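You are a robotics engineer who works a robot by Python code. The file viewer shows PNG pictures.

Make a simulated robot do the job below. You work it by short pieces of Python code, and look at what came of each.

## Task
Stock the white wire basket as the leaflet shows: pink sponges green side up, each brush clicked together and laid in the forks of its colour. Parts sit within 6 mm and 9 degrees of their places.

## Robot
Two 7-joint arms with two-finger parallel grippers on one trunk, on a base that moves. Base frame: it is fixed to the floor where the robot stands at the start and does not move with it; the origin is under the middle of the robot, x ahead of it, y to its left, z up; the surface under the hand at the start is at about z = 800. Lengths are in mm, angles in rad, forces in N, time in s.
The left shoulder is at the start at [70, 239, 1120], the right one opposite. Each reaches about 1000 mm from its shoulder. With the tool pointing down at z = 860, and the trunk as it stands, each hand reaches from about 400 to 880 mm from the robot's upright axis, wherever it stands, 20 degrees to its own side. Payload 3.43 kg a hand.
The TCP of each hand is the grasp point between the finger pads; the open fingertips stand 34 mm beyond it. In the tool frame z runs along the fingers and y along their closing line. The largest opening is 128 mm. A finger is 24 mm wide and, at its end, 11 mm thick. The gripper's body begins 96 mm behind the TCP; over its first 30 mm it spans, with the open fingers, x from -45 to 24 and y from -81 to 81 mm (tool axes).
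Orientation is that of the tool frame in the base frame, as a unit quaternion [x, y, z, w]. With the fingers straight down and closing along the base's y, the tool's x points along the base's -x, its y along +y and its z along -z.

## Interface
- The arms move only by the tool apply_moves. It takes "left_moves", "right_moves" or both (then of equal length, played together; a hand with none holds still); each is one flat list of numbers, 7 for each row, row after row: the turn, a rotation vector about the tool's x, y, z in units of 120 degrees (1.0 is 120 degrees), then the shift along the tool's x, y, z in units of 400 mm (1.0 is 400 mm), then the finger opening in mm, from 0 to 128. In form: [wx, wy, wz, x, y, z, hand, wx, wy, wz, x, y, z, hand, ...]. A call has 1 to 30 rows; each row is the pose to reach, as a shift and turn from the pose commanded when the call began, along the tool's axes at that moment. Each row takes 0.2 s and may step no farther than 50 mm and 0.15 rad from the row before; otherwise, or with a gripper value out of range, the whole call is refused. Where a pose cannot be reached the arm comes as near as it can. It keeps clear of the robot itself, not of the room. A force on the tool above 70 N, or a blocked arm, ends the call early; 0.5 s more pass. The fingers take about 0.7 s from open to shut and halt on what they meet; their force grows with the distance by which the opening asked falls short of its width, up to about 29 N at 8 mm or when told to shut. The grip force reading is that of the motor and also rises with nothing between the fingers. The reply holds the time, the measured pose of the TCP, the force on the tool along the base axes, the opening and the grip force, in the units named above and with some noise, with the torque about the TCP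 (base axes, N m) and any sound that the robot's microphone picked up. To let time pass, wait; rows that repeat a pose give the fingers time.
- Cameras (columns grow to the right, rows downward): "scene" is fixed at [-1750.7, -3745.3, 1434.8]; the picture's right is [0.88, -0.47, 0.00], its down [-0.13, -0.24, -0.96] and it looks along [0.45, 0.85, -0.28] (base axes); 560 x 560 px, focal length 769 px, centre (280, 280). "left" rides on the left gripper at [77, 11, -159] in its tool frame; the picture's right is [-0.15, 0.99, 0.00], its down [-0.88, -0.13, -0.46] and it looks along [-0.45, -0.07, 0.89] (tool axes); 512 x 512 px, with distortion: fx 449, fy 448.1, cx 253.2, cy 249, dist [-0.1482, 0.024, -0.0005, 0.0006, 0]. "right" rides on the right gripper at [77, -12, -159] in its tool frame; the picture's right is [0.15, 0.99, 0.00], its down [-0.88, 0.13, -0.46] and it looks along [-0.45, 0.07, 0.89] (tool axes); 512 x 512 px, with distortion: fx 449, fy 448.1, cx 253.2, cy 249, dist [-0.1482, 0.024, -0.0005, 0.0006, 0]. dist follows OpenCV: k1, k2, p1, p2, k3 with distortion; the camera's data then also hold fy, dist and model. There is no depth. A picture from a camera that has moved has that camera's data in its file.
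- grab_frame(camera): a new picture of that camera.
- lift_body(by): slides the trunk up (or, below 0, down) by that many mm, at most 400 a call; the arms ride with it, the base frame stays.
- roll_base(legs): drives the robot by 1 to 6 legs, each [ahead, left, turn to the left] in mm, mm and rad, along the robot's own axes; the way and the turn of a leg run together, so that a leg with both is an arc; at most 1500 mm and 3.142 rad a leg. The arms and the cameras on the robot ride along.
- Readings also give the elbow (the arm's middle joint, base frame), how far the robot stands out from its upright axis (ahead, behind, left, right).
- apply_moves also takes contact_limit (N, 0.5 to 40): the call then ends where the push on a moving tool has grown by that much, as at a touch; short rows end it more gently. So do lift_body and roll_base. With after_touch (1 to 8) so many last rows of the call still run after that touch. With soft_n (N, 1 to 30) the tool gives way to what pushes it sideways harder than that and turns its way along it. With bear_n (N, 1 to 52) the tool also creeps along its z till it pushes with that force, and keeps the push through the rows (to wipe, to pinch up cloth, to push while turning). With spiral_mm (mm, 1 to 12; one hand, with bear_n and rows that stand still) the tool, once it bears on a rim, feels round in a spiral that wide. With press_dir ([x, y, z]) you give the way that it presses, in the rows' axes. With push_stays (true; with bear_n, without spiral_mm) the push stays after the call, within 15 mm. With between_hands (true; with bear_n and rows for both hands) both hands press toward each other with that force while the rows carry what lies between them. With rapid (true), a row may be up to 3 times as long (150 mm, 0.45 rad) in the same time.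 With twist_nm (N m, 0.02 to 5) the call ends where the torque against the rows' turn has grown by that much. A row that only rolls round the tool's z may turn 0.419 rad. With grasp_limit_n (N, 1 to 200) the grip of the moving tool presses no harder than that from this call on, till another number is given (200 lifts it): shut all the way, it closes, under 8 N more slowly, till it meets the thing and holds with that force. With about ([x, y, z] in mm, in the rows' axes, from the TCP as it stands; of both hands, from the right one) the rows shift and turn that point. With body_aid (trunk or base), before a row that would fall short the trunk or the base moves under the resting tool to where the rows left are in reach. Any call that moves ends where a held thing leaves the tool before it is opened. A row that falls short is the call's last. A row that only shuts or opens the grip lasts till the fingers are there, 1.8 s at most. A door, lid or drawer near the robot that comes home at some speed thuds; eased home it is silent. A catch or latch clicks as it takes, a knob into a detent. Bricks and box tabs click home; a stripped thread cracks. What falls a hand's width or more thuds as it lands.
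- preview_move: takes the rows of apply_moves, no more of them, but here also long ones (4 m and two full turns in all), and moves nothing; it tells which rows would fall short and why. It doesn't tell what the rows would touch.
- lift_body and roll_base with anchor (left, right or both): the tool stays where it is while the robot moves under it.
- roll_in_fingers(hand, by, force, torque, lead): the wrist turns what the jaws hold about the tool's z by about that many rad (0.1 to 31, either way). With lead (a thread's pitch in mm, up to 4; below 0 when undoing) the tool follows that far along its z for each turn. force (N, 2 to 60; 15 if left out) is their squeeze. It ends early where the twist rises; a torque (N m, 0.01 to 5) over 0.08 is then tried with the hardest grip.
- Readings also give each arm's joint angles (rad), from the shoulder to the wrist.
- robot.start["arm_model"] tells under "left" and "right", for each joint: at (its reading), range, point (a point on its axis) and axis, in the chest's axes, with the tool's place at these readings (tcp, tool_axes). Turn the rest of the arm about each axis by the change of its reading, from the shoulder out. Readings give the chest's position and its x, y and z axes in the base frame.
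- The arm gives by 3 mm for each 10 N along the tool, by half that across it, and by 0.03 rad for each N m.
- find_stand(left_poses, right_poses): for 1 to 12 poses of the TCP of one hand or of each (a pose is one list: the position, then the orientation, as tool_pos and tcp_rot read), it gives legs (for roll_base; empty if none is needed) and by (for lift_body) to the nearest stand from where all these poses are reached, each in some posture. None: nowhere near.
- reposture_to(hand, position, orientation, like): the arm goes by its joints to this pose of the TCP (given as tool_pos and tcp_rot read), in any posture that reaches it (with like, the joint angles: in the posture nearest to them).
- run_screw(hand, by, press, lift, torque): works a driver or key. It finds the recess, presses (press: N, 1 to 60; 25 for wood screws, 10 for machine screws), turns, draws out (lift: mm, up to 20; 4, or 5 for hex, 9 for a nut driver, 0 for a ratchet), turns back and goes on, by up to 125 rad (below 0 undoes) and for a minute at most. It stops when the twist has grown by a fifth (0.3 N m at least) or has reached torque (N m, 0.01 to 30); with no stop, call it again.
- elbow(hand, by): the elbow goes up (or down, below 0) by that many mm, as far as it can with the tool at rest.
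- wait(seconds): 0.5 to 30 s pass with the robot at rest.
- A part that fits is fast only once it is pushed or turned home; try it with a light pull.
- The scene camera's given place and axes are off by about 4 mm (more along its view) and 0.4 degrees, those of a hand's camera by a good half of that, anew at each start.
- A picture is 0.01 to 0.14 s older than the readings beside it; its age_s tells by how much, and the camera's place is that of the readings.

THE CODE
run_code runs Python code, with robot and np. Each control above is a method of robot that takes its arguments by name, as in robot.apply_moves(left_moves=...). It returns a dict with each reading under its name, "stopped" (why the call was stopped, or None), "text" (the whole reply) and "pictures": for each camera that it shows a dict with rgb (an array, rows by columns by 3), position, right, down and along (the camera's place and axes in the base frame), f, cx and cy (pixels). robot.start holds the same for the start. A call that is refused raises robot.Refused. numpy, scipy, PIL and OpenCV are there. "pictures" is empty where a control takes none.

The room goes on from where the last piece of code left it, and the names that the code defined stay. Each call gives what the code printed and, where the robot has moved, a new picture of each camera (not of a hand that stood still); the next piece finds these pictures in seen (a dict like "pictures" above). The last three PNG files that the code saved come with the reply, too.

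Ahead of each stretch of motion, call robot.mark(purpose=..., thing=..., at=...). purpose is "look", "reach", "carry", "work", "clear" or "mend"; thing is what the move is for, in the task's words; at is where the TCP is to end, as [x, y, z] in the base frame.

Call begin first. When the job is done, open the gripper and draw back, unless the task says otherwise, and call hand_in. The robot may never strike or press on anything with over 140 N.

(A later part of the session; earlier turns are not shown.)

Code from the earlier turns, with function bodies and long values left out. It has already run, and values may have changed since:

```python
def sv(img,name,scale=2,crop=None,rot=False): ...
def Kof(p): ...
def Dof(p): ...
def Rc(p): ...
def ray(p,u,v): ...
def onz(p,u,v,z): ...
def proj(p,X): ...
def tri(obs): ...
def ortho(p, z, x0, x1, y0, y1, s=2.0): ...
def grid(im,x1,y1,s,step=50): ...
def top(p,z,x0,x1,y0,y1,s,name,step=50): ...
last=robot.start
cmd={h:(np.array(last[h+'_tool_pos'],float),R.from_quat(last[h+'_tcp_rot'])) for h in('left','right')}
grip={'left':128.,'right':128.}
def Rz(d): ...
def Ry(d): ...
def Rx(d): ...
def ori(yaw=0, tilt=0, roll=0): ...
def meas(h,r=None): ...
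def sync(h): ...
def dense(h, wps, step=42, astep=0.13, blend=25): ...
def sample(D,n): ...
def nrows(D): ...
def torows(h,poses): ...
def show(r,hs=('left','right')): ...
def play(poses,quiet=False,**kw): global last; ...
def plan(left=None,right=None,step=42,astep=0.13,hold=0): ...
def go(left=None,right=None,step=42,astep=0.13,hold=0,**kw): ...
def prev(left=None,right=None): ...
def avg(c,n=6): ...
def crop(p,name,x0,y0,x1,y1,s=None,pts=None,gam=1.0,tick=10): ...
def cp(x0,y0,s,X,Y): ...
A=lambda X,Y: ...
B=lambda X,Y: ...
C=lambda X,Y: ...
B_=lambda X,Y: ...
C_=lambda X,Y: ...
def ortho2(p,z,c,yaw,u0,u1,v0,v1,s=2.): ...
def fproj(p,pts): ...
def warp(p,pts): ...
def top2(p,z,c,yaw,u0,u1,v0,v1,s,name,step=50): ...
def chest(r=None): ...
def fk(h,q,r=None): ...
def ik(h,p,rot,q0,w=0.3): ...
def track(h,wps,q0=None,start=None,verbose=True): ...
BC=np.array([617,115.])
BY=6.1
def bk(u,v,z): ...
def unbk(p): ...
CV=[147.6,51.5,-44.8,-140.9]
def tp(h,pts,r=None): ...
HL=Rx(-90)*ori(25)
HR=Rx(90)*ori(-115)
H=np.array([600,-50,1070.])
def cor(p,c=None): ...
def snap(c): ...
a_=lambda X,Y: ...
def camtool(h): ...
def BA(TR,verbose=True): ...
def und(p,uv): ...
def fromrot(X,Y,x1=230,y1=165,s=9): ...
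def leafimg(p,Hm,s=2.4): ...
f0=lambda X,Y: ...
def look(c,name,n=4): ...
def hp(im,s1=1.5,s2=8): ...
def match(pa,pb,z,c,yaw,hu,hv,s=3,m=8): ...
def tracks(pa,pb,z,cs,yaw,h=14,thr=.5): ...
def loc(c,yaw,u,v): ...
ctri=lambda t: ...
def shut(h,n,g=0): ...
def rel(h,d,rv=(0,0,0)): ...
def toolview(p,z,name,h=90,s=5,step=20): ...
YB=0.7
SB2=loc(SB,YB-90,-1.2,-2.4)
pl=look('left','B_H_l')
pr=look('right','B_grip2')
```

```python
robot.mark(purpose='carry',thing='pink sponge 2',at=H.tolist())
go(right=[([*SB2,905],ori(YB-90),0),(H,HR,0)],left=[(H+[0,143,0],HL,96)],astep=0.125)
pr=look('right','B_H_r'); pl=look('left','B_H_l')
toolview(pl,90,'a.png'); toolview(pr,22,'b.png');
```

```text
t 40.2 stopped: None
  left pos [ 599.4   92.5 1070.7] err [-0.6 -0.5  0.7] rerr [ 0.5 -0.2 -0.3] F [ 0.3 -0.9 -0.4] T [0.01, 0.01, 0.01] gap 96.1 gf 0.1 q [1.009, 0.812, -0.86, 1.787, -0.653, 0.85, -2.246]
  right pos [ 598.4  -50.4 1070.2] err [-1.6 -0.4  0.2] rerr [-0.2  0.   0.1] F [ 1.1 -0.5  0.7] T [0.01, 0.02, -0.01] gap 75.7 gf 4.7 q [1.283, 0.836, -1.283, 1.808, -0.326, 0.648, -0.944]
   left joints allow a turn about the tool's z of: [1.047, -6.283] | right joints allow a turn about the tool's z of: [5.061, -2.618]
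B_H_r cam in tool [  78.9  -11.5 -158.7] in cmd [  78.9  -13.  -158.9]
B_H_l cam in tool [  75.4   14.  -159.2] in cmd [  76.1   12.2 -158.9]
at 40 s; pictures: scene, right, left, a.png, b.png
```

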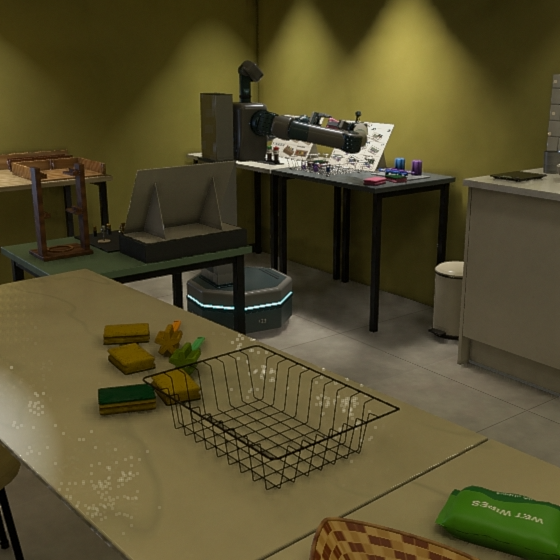

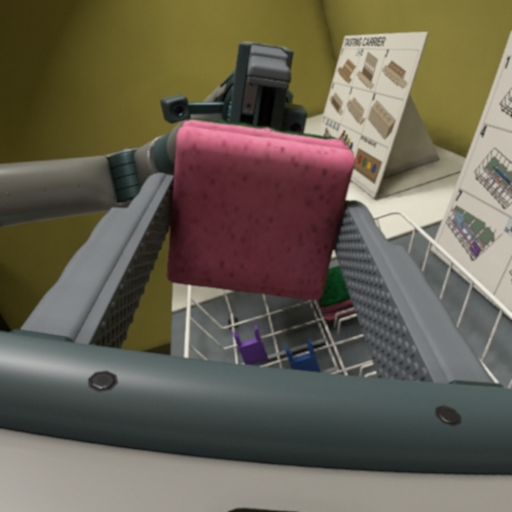

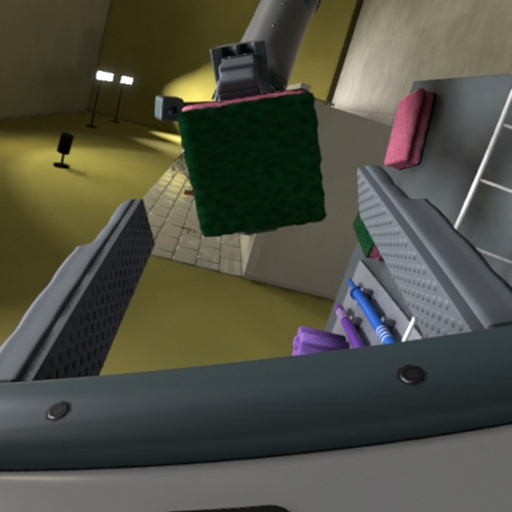

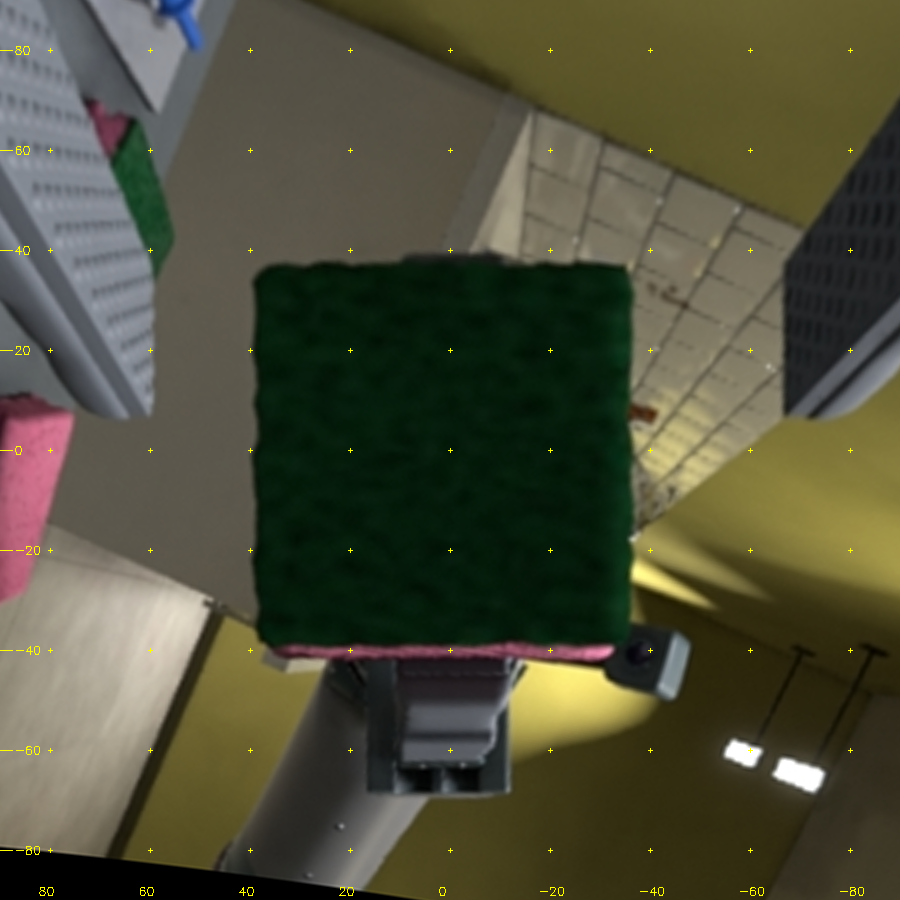

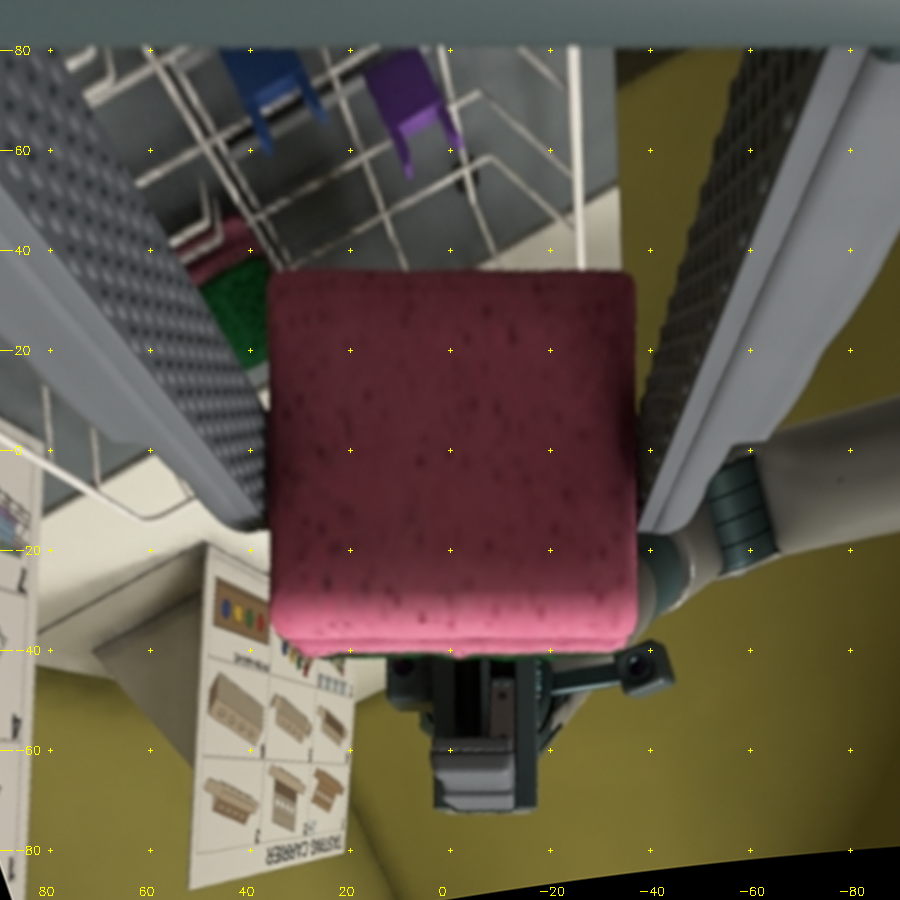

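```python
tgt=rel('left',[1,1.5,68])
robot.mark(purpose='reach',thing='pink sponge 2',at=tgt[0].tolist())
go(left=[(*tgt,88)],step=30)
shut('left',5)
pl=look('left','B_H_l2'); toolview(pl,21,'a.png');
```

```text
t 41.7 stopped: None
  left pos [ 596.9   23.8 1069.9] err [-1.6 -1.2  0.8] rerr [ 0.3  0.  -0.2] F [-0.3 -0.3 -0.2] T [0.01, 0.0, 0.02] gap 88.2 gf 0.1 q [1.059, 0.712, -0.949, 1.819, -0.745, 0.719, -2.175]
   left joints allow a turn about the tool's z of: [1.047, -6.283]
t 42.8 stopped: None
  left pos [ 596.7   24.  1069.9] err [-1.8 -1.   0.8] rerr [ 0.3 -0.1 -0.3] F [ 0.5 -0.2 -0.3] T [0.04, 0.03, 0.01] gap 75.2 gf 4.7 q [1.056, 0.71, -0.948, 1.819, -0.744, 0.719, -2.178]
   left joints allow a turn about the tool's z of: [1.047, -6.283]
B_H_l2 cam in tool [  75.6   14.8 -158.6] in cmd [  77.1   13.6 -157.9]
at 43 s; pictures: scene, left, a.png
```

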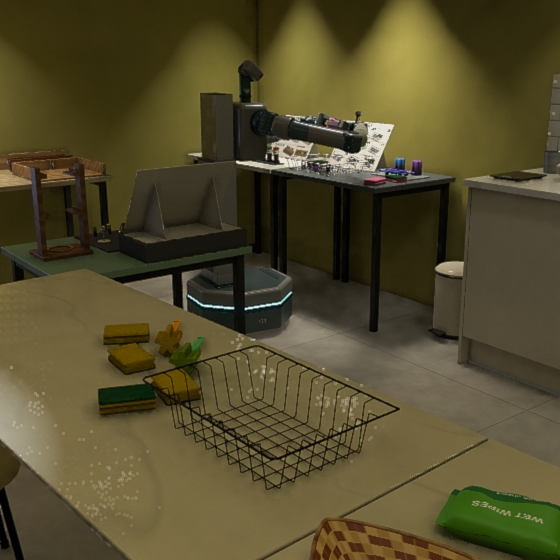

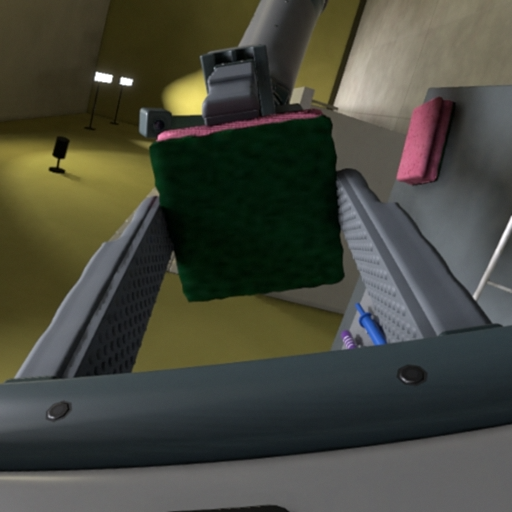

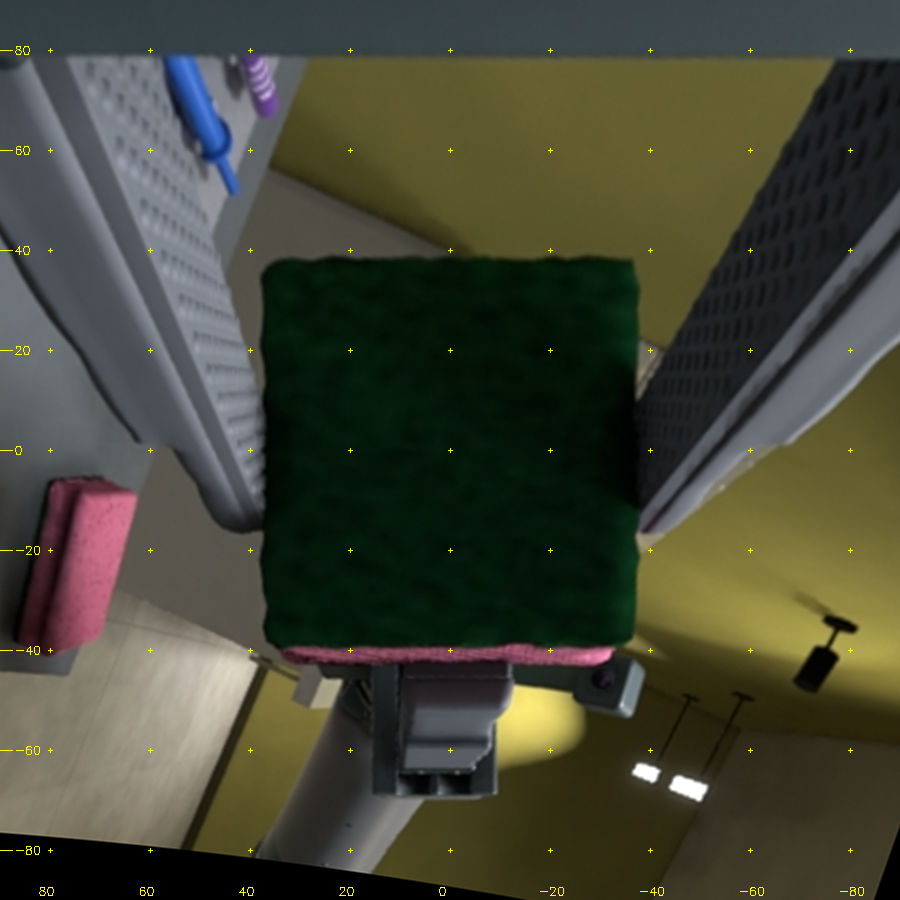

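```python
robot.mark(purpose='clear',thing='pink sponge 2',at=rel('right',[0,0,-45])[0].tolist())
play({'right':[(*cmd['right'],128)]},quiet=True); print(last['left_finger_gap'],last['left_grasp_force'])
SC=np.array([594,-432.]); YC=23
robot.mark(purpose='carry',thing='pink sponge 2',at=bk(62,CV[1],863).tolist())
go(left=[(*rel('left',[0,0,-35]),0),(bk(62,CV[1],965),ori(BY),0),(bk(62,CV[1],900),ori(BY),0)],
   right=[(*rel('right',[0,0,-45]),128),([*SC,915],ori(YC-90),128)],astep=0.125)
pl=look('left','B_cell'); pr=look('right','C_hover')
top2(cor(pl),823,BC,BY,-40,180,-60,160,4.5,'a.png',20)
toolview(pl,21,'b.png')
top2(cor(pr),827,SC,YC-90,-80,160,-130,130,4,'c.png',20)
```

```text
69.3 3.8
t 49.3 stopped: None
  left pos [673.1 172.  900.8] err [-0.1 -0.8  0.8] rerr [ 0.3 -0.1 -0. ] F [-0.5  0.  -0.1] T [0.01, 0.05, -0.06] gap 56.2 gf 2.9 q [1.607, 0.546, -1.587, 1.529, -1.55, 1.576, -2.053]
  right pos [ 591.6 -432.2  915.2] err [-2.4 -0.2  0.2] rerr [-0.   0.2  0.1] F [-0.4  0.6  0.4] T [-0.01, -0.02, -0.01] gap 127.8 gf 0.0 q [1.676, 1.086, -1.632, 1.716, -1.518, 1.595, -1.346]
   left joints allow a turn about the tool's z of: [0.873, -5.061] | right joints allow a turn about the tool's z of: [4.363, -1.571]
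B_cell cam in tool [  76.1   11.9 -157.4] in cmd [  76.6   10.2 -158.1]
C_hover cam in tool [  73.9  -10.3 -161.2] in cmd [  74.5  -12.3 -161.5]
at 49 s; pictures: scene, right, left, a.png, b.png, c.png
```

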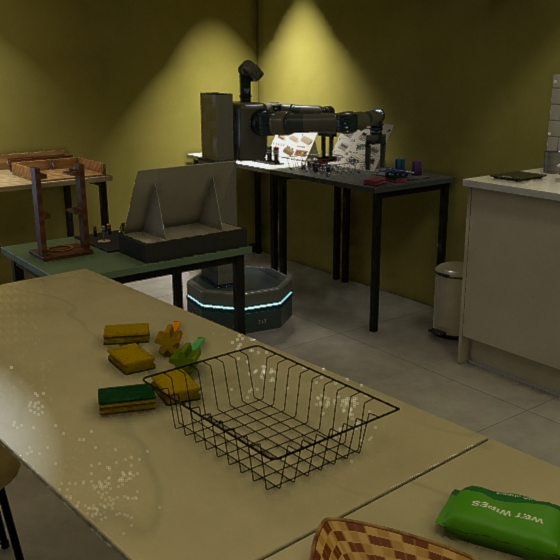

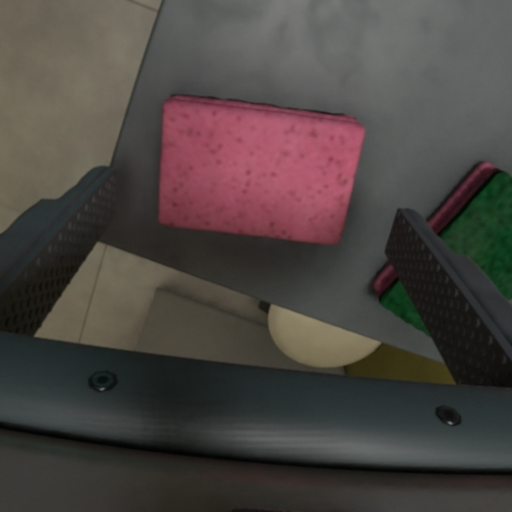

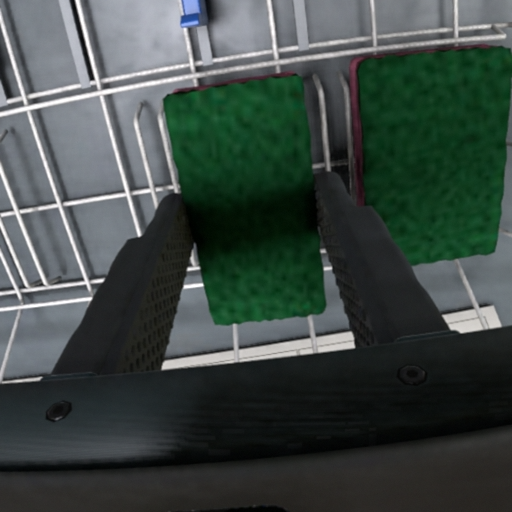

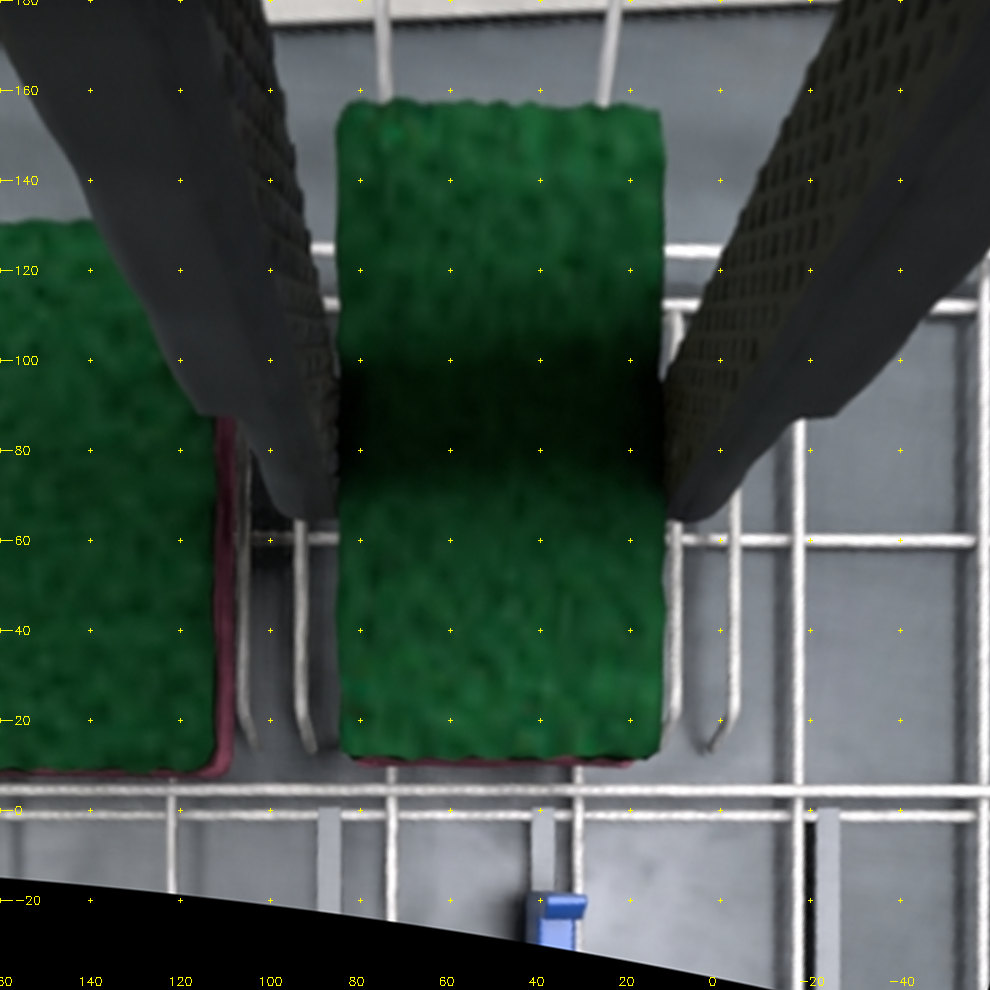

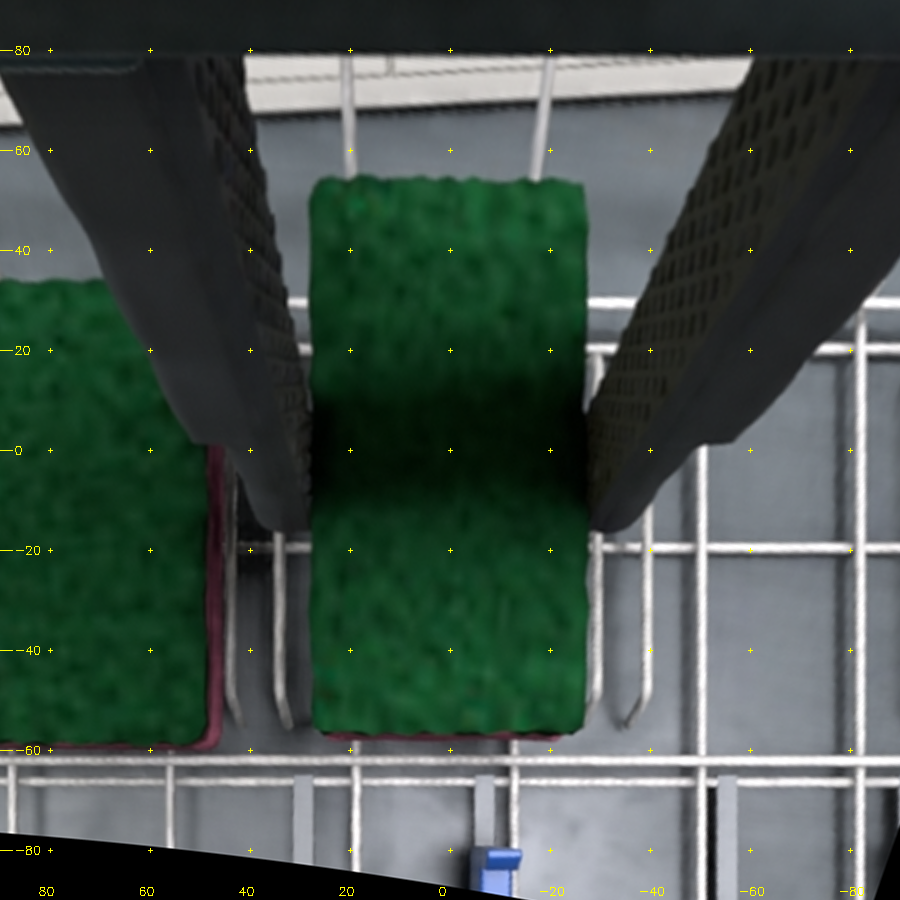

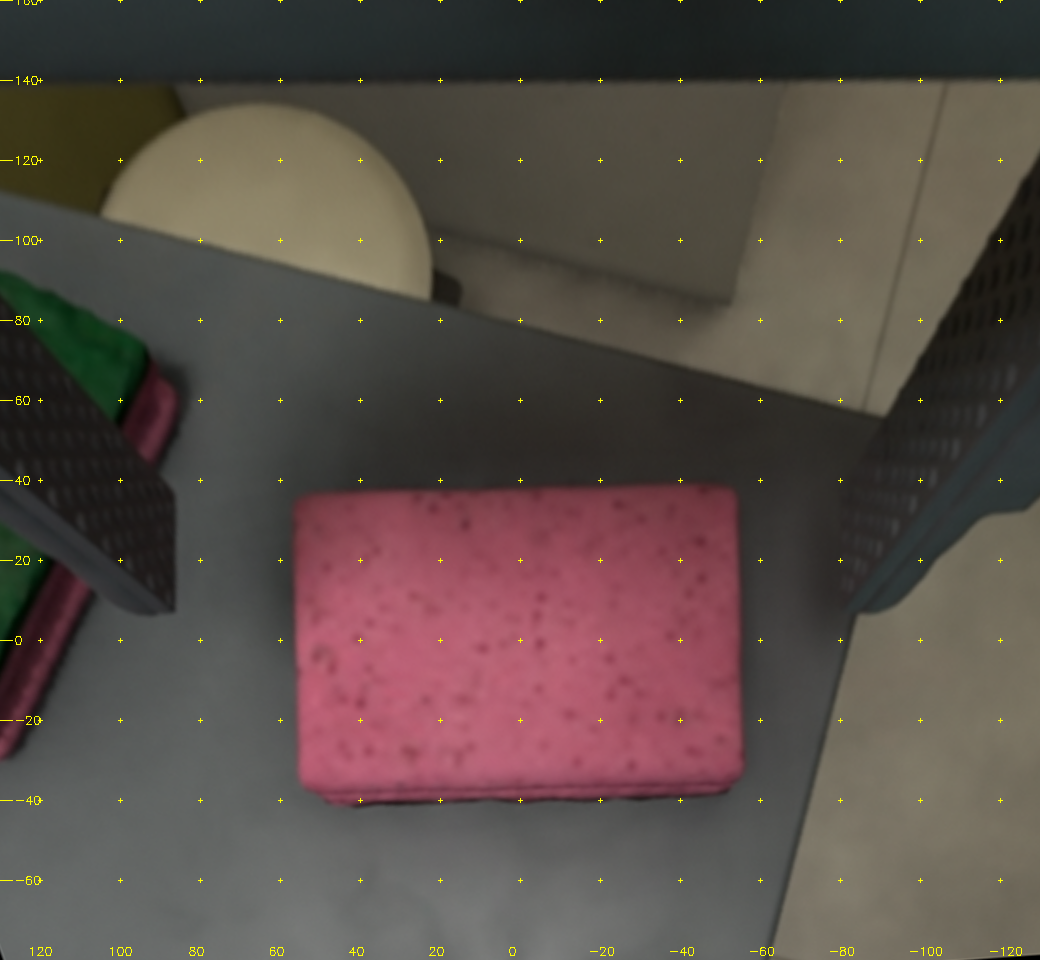

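```python
tgt=bk(65.3,CV[1]-0.7,861.5)
go(left=[(bk(65.3,CV[1]-0.7,880),ori(BY),0),(tgt,ori(BY),0)],step=20,contact_limit=2.5)
cmd['left']=(np.array([*tgt[:2],max(cmd['left'][0][2],861.5)]),ori(BY))
pl=look('left','B_set')
toolview(pl,21,'b.png');
```

```text
t 51.8 stopped: stopped in row 2 (left hand): the force on the tool changed by as much as was asked; the commanded pose now lies on the row's line, as far along as the tool got
  left pos [675.6 172.8 865.1] err [-0.9  0.3  3.6] rerr [ 0.3 -0.1 -0. ] F [-1.  -0.1 -0.7] T [0.01, 0.01, -0.01] gap 56.5 gf 3.0 q [1.559, 0.539, -1.602, 1.515, -1.59, 1.532, -2.059]
   left joints allow a turn about the tool's z of: [0.873, -5.061] | stopped in row 2 (left hand): the force on the tool changed by as much as was asked; the commanded pose now lies on the row's line, as far along as the tool got
B_set cam in tool [  77.6    9.9 -158.7] in cmd [  78.9    9.5 -158.6]
at 52 s; pictures: scene, left, b.png
```

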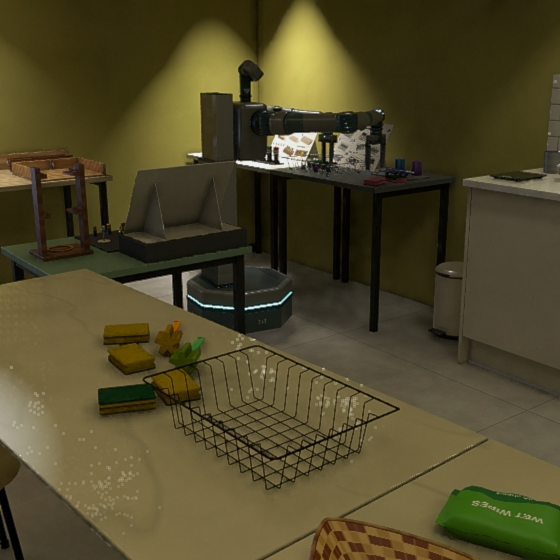

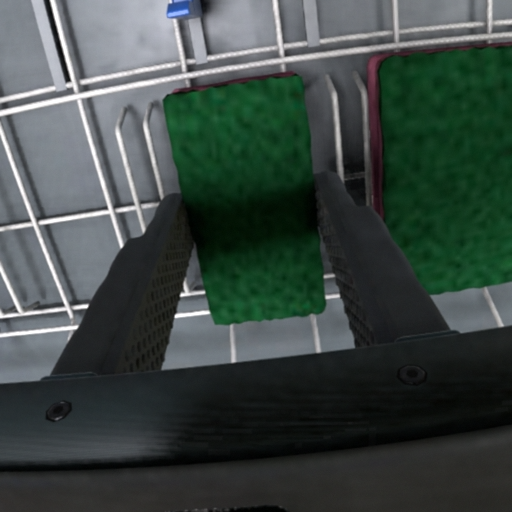

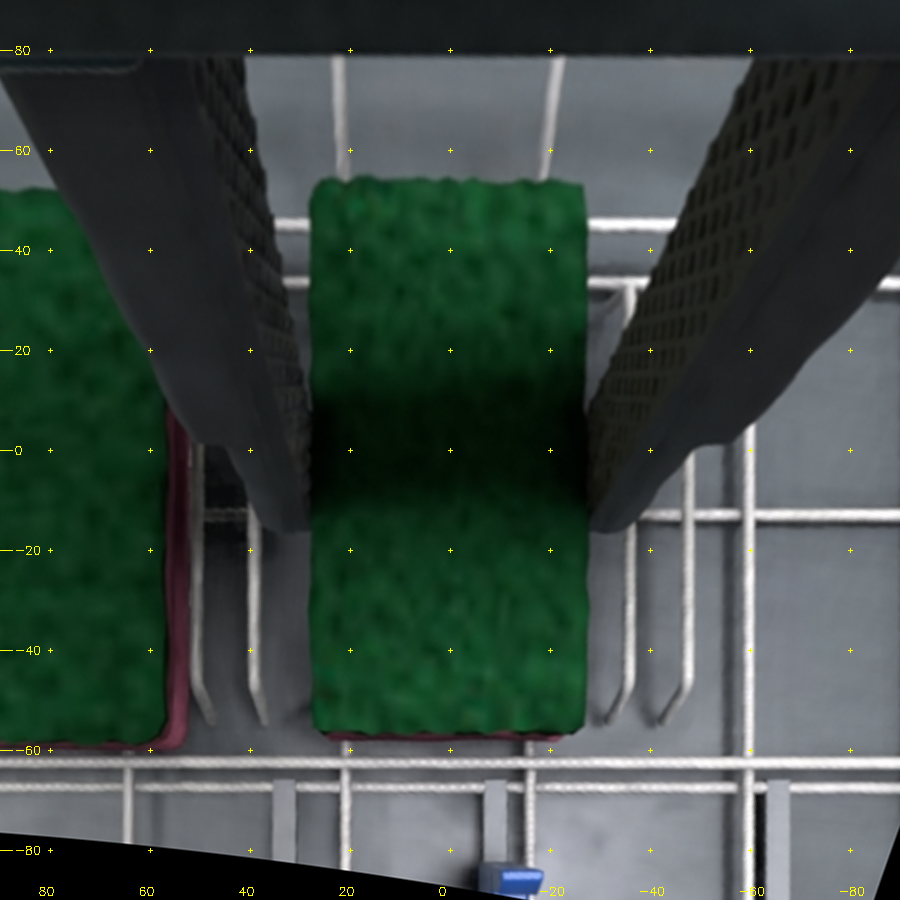

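```python
robot.mark(purpose='clear',thing='pink sponge 2',at=bk(65,CV[1],945).tolist())
play({'left':[(*cmd['left'],84)]},quiet=True)
SC2=loc(SC,YC-90,0.3,1.0); YC2=24.1
go(left=[([*cmd['left'][0][:2],945],ori(BY),86)],right=[([*SC2,840.5],ori(YC2-90),128)],step=30)
pl=look('left','B_done')
robot.mark(purpose='reach',thing='pink sponge 3',at=cmd['right'][0].tolist())
shut('right',7)
pr=look('right','C_grip')
top2(cor(pl),841,BC,BY,-120,180,-100,200,3.3,'a.png',20); toolview(pr,13,'b.png');
```

```text
t 54.1 stopped: None
  left pos [675.1 171.9 945.5] err [-1.4 -0.6  0.5] rerr [ 0.5  0.  -0. ] F [ 0.1 -0.6 -1.1] T [-0.02, 0.04, 0.03] gap 85.7 gf 0.1 q [1.66, 0.534, -1.552, 1.504, -1.508, 1.644, -2.063]
  right pos [ 594.6 -433.1  840.2] err [-0.4 -1.2 -0.3] rerr [ 0.1  0.4 -0.1] F [-0.4 -0.4  0.6] T [0.01, 0.01, -0.02] gap 127.8 gf 0.0 q [1.548, 1.08, -1.656, 1.703, -1.593, 1.47, -1.363]
   left joints allow a turn about the tool's z of: [0.873, -5.061] | right joints allow a turn about the tool's z of: [4.363, -1.571]
B_done cam in tool [  77.    11.1 -157.1] in cmd [  78.6    9.5 -157.7]
t 56.4 stopped: None
  right pos [ 594.4 -432.9  840.7] err [-0.6 -1.   0.2] rerr [ 0.2  0.3 -0.1] F [0.1 0.4 1.6] T [0.0, -0.09, 0.04] gap 104.6 gf 2.3 q [1.548, 1.082, -1.653, 1.707, -1.593, 1.47, -1.363]
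   right joints allow a turn about the tool's z of: [4.363, -1.571]
C_grip cam in tool [  76.5  -11.9 -161.1] in cmd [  75.   -12.3 -161.7]
at 56 s; pictures: scene, right, left, a.png, b.png
```

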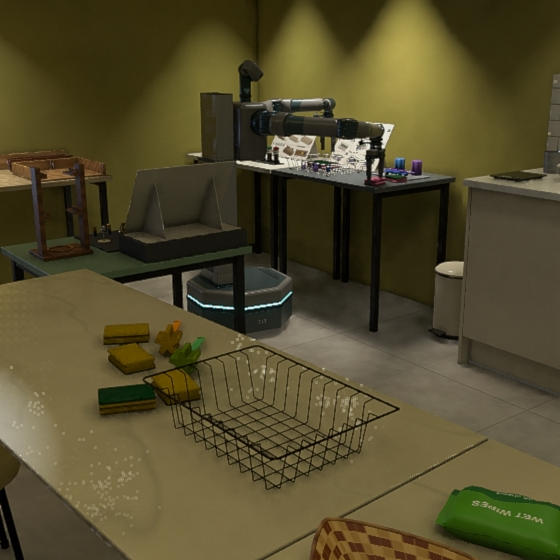

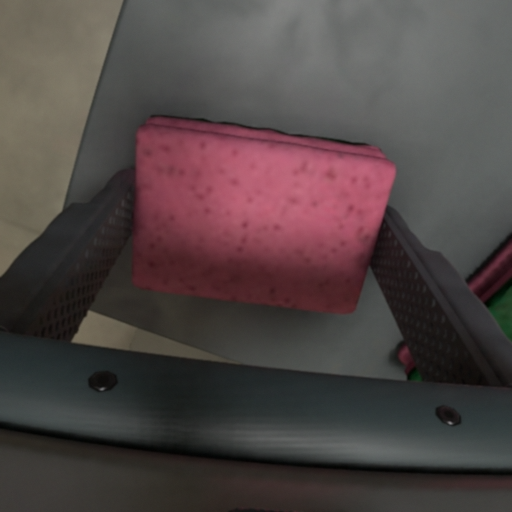

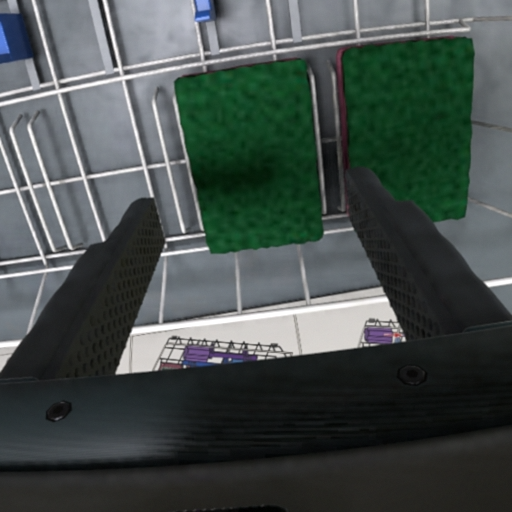

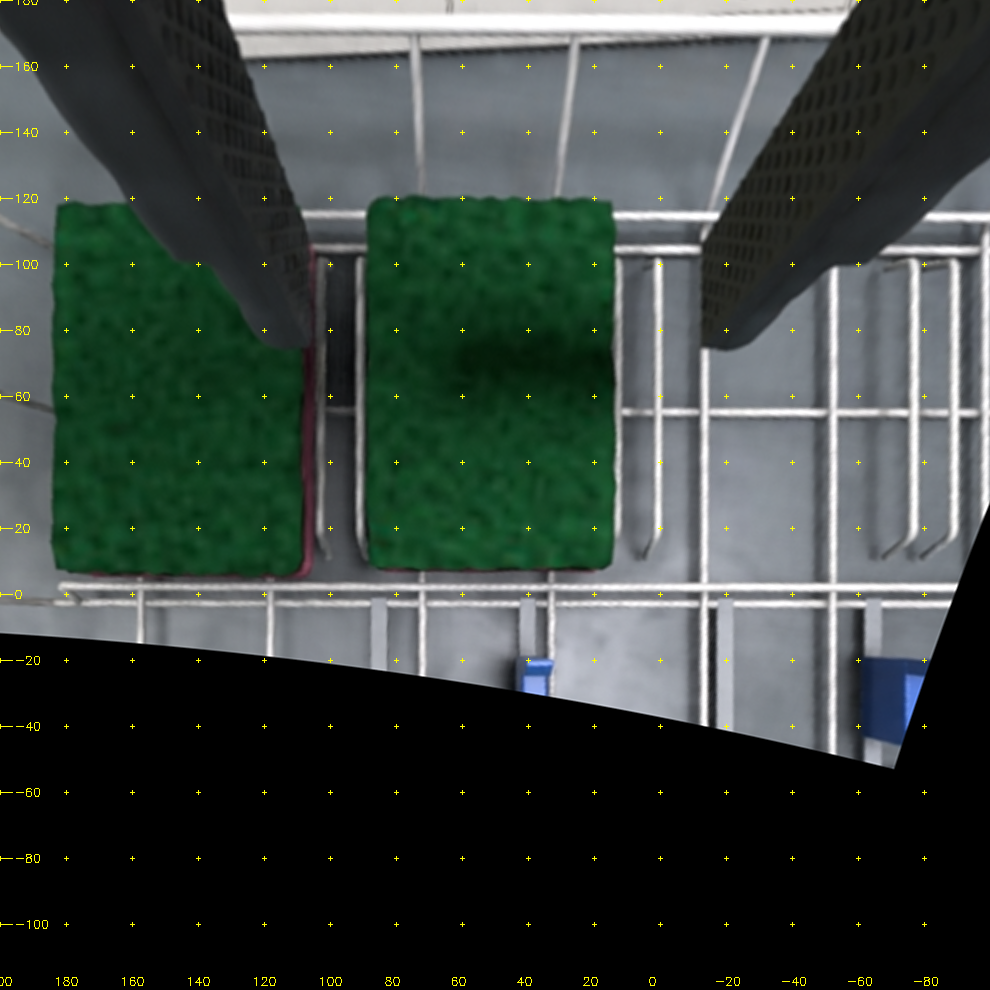

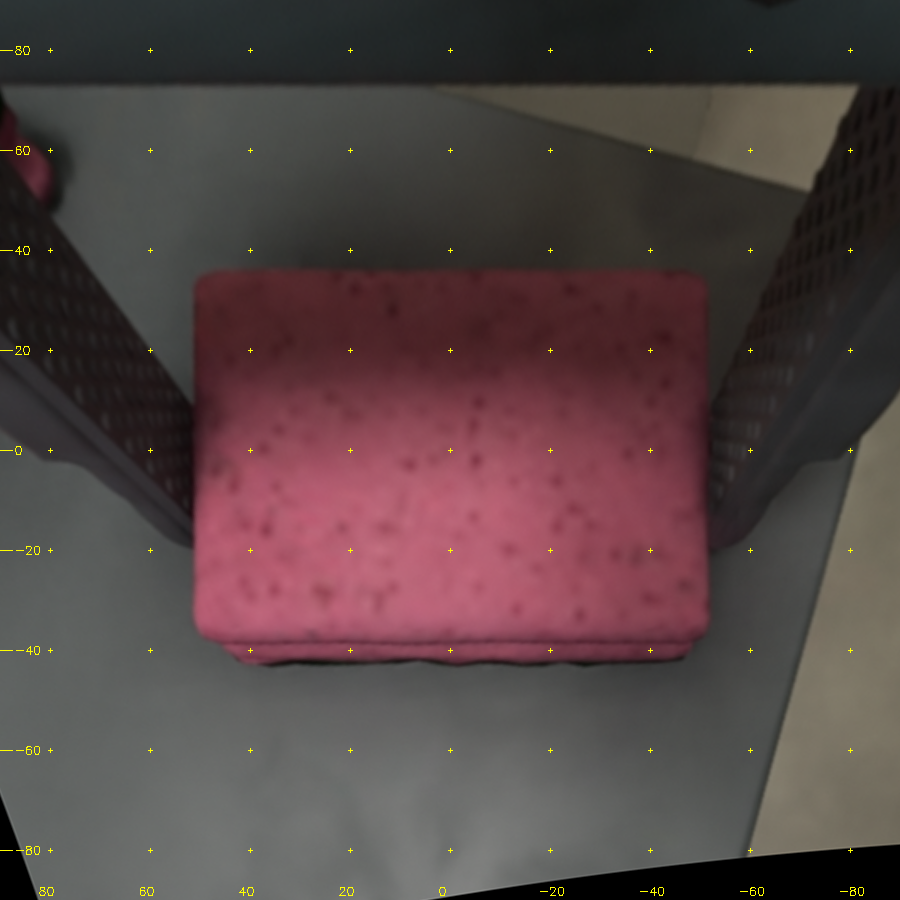

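```python
last=robot.wait(seconds=0.7); print(last['right_finger_gap'],last['right_grasp_force'])
robot.mark(purpose='carry',thing='pink sponge 3',at=H.tolist())
go(right=[([*SC2,905],ori(YC2-90),0),(H,HR,0)],left=[(H+[0,140,0],HL,94)],astep=0.125)
pr=look('right','C_H_r'); pl=look('left','C_H_l')
toolview(pl,93,'a.png'); toolview(pr,16,'b.png');
```

```text
100.0 5.5
t 61.1 stopped: None
  left pos [ 597.5   89.6 1068.2] err [-2.5 -0.4 -1.8] rerr [ 0.7 -0.3 -0.1] F [-0.1 -0.8  0.4] T [0.01, 0.0, 0.0] gap 93.7 gf 0.0 q [1.025, 0.82, -0.892, 1.794, -0.639, 0.829, -2.262]
  right pos [ 600.8  -51.1 1070.9] err [ 0.8 -1.1  0.9] rerr [-0.   0.1  0.1] F [-1.2 -0.1 -0.2] T [-0.04, -0.01, 0.01] gap 80.1 gf 4.4 q [1.25, 0.827, -1.237, 1.805, -0.372, 0.654, -0.909]
   left joints allow a turn about the tool's z of: [1.047, -6.283] | right joints allow a turn about the tool's z of: [5.061, -2.618]
C_H_r cam in tool [  77.1  -11.5 -158.1] in cmd [  78.5  -10.9 -159.1]
C_H_l cam in tool [  75.2   12.1 -159. ] in cmd [  77.4   13.2 -158.4]
at 61 s; pictures: scene, right, left, a.png, b.png
```

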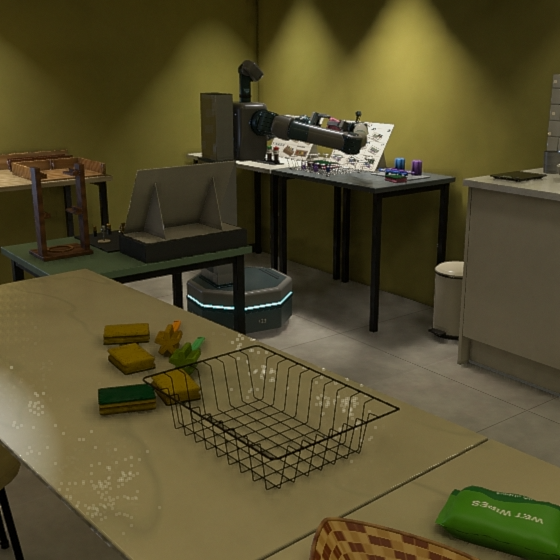

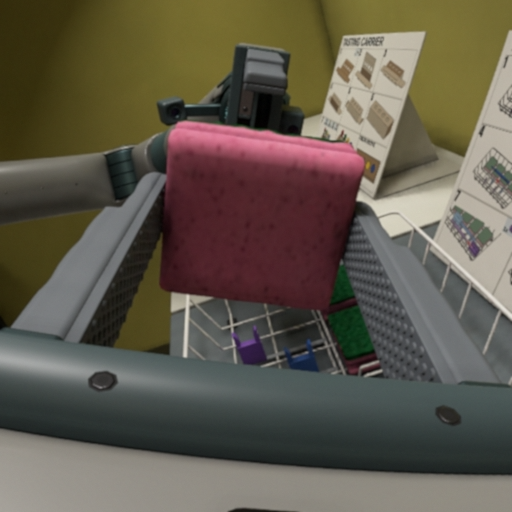

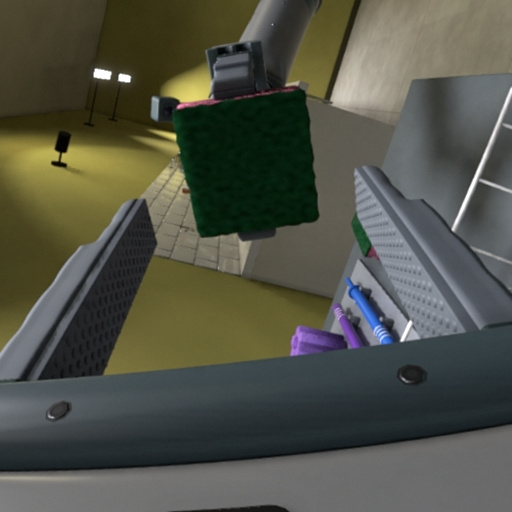

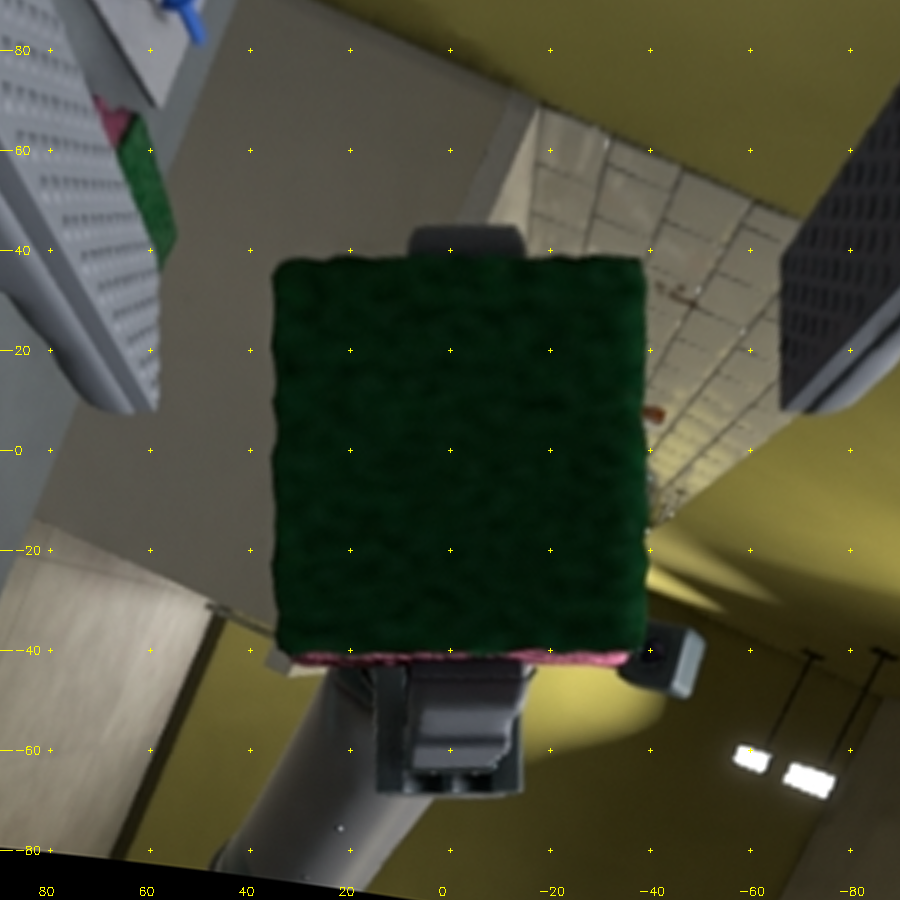

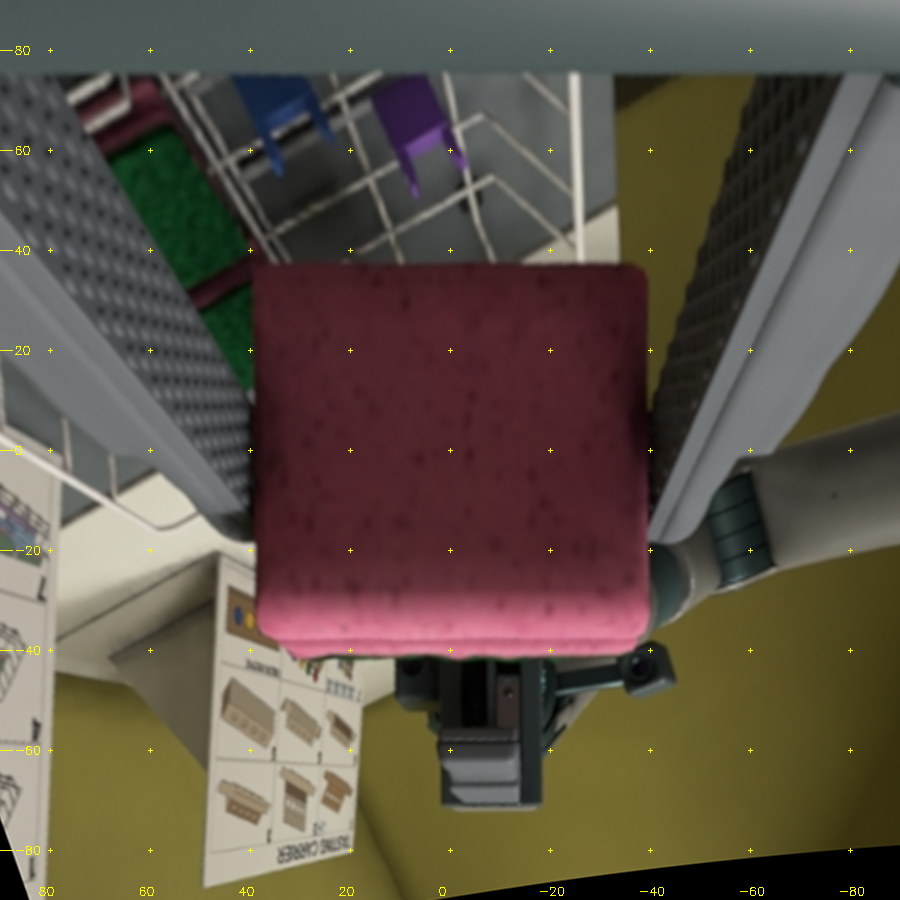

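```python
tgt=rel('left',[0.3,-2,74.5])
robot.mark(purpose='reach',thing='pink sponge 3',at=tgt[0].tolist())
go(left=[(*tgt,88)],step=30)
r=shut('left',5)
pl=look('left','C_H_l2'); toolview(pl,21,'a.png');
SD=np.array([750.5,-410.]); YD=87
q=track('right',[([*SD,920],ori(YD-180),0),([*SD,848],ori(YD-180),0),([*SD,940],ori(YD-180),0),(bk(62,CV[3],950),ori(BY),0),(bk(62,CV[3],863),ori(BY),0)])
q=track('right',[([*SD,940],ori(YD-180),0),(bk(62,CV[3],950),ori(BY-180),0),(bk(62,CV[3],863),ori(BY-180),0)])
```

```text
t 62.8 stopped: None
  left pos [ 597.9   14.4 1070.9] err [-2.7 -1.1 -1. ] rerr [ 0.5 -0.3 -0. ] F [ 0.4  0.  -0.1] T [0.0, 0.01, 0.02] gap 90.4 gf 0.0 q [1.087, 0.707, -0.99, 1.82, -0.733, 0.686, -2.185]
   left joints allow a turn about the tool's z of: [1.047, -6.283]
t 64.1 stopped: None
  left pos [ 596.4   15.6 1070.4] err [-4.2  0.1 -1.5] rerr [ 0.4 -0.1 -0.2] F [-0.2  1.   0.1] T [-0.01, 0.01, 0.01] gap 74.4 gf 5.9 q [1.087, 0.709, -0.99, 1.822, -0.733, 0.688, -2.183]
   left joints allow a turn about the tool's z of: [1.047, -6.283]
C_H_l2 cam in tool [  74.5   11.7 -158.8] in cmd [  77.6   13.8 -159. ]
right [ 750.5 -410.   920. ] err 0.0 max 0.0 [1.73, 0.68, -1.83, 1.01, -1.38, 1.51, -1.21] elbow [ 420.6 -482.5 1171.7]
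right [ 750.5 -410.   848. ] err 0.0 max 0.0 [1.63, 0.67, -1.84, 1.01, -1.4, 1.4, -1.21] elbow [ 424.2 -481.9 1136. ]
right [ 750.5 -410.   940. ] err 0.0 max 0.0 [1.76, 0.67, -1.83, 1.0, -1.37, 1.54, -1.21] elbow [ 420.  -481.3 1181.3]
right [693.6 -18.5 950. ] err 0.0 max 0.0 [1.74, 0.19, -1.7, 1.23, -1.38, 1.54, -2.22] elbow [ 491.1 -289.4 1190.4]
right [693.6 -18.5 863. ] err 0.0 max 0.0 [1.63, 0.19, -1.75, 1.24, -1.46, 1.43, -2.21] elbow [ 496.1 -289.7 1141.9]
right [ 750.5 -410.   940. ] err 0.0 max 0.0 [1.76, 0.67, -1.83, 1.0, -1.37, 1.54, -1.21] elbow [ 420.  -481.3 1181.2]
right [693.6 -18.5 950. ] err 0.0 max 0.0 [1.84, 0.17, -1.88, 1.23, -1.23, 1.42, 0.89] elbow [ 484.8 -281.7 1225.5]
right [693.6 -18.5 863. ] err 0.0 max 0.0 [1.73, 0.17, -1.93, 1.24, -1.31, 1.31, 0.91] elbow [ 494.  -279.9 1177.8]
at 64 s; pictures: scene, left, a.png
```

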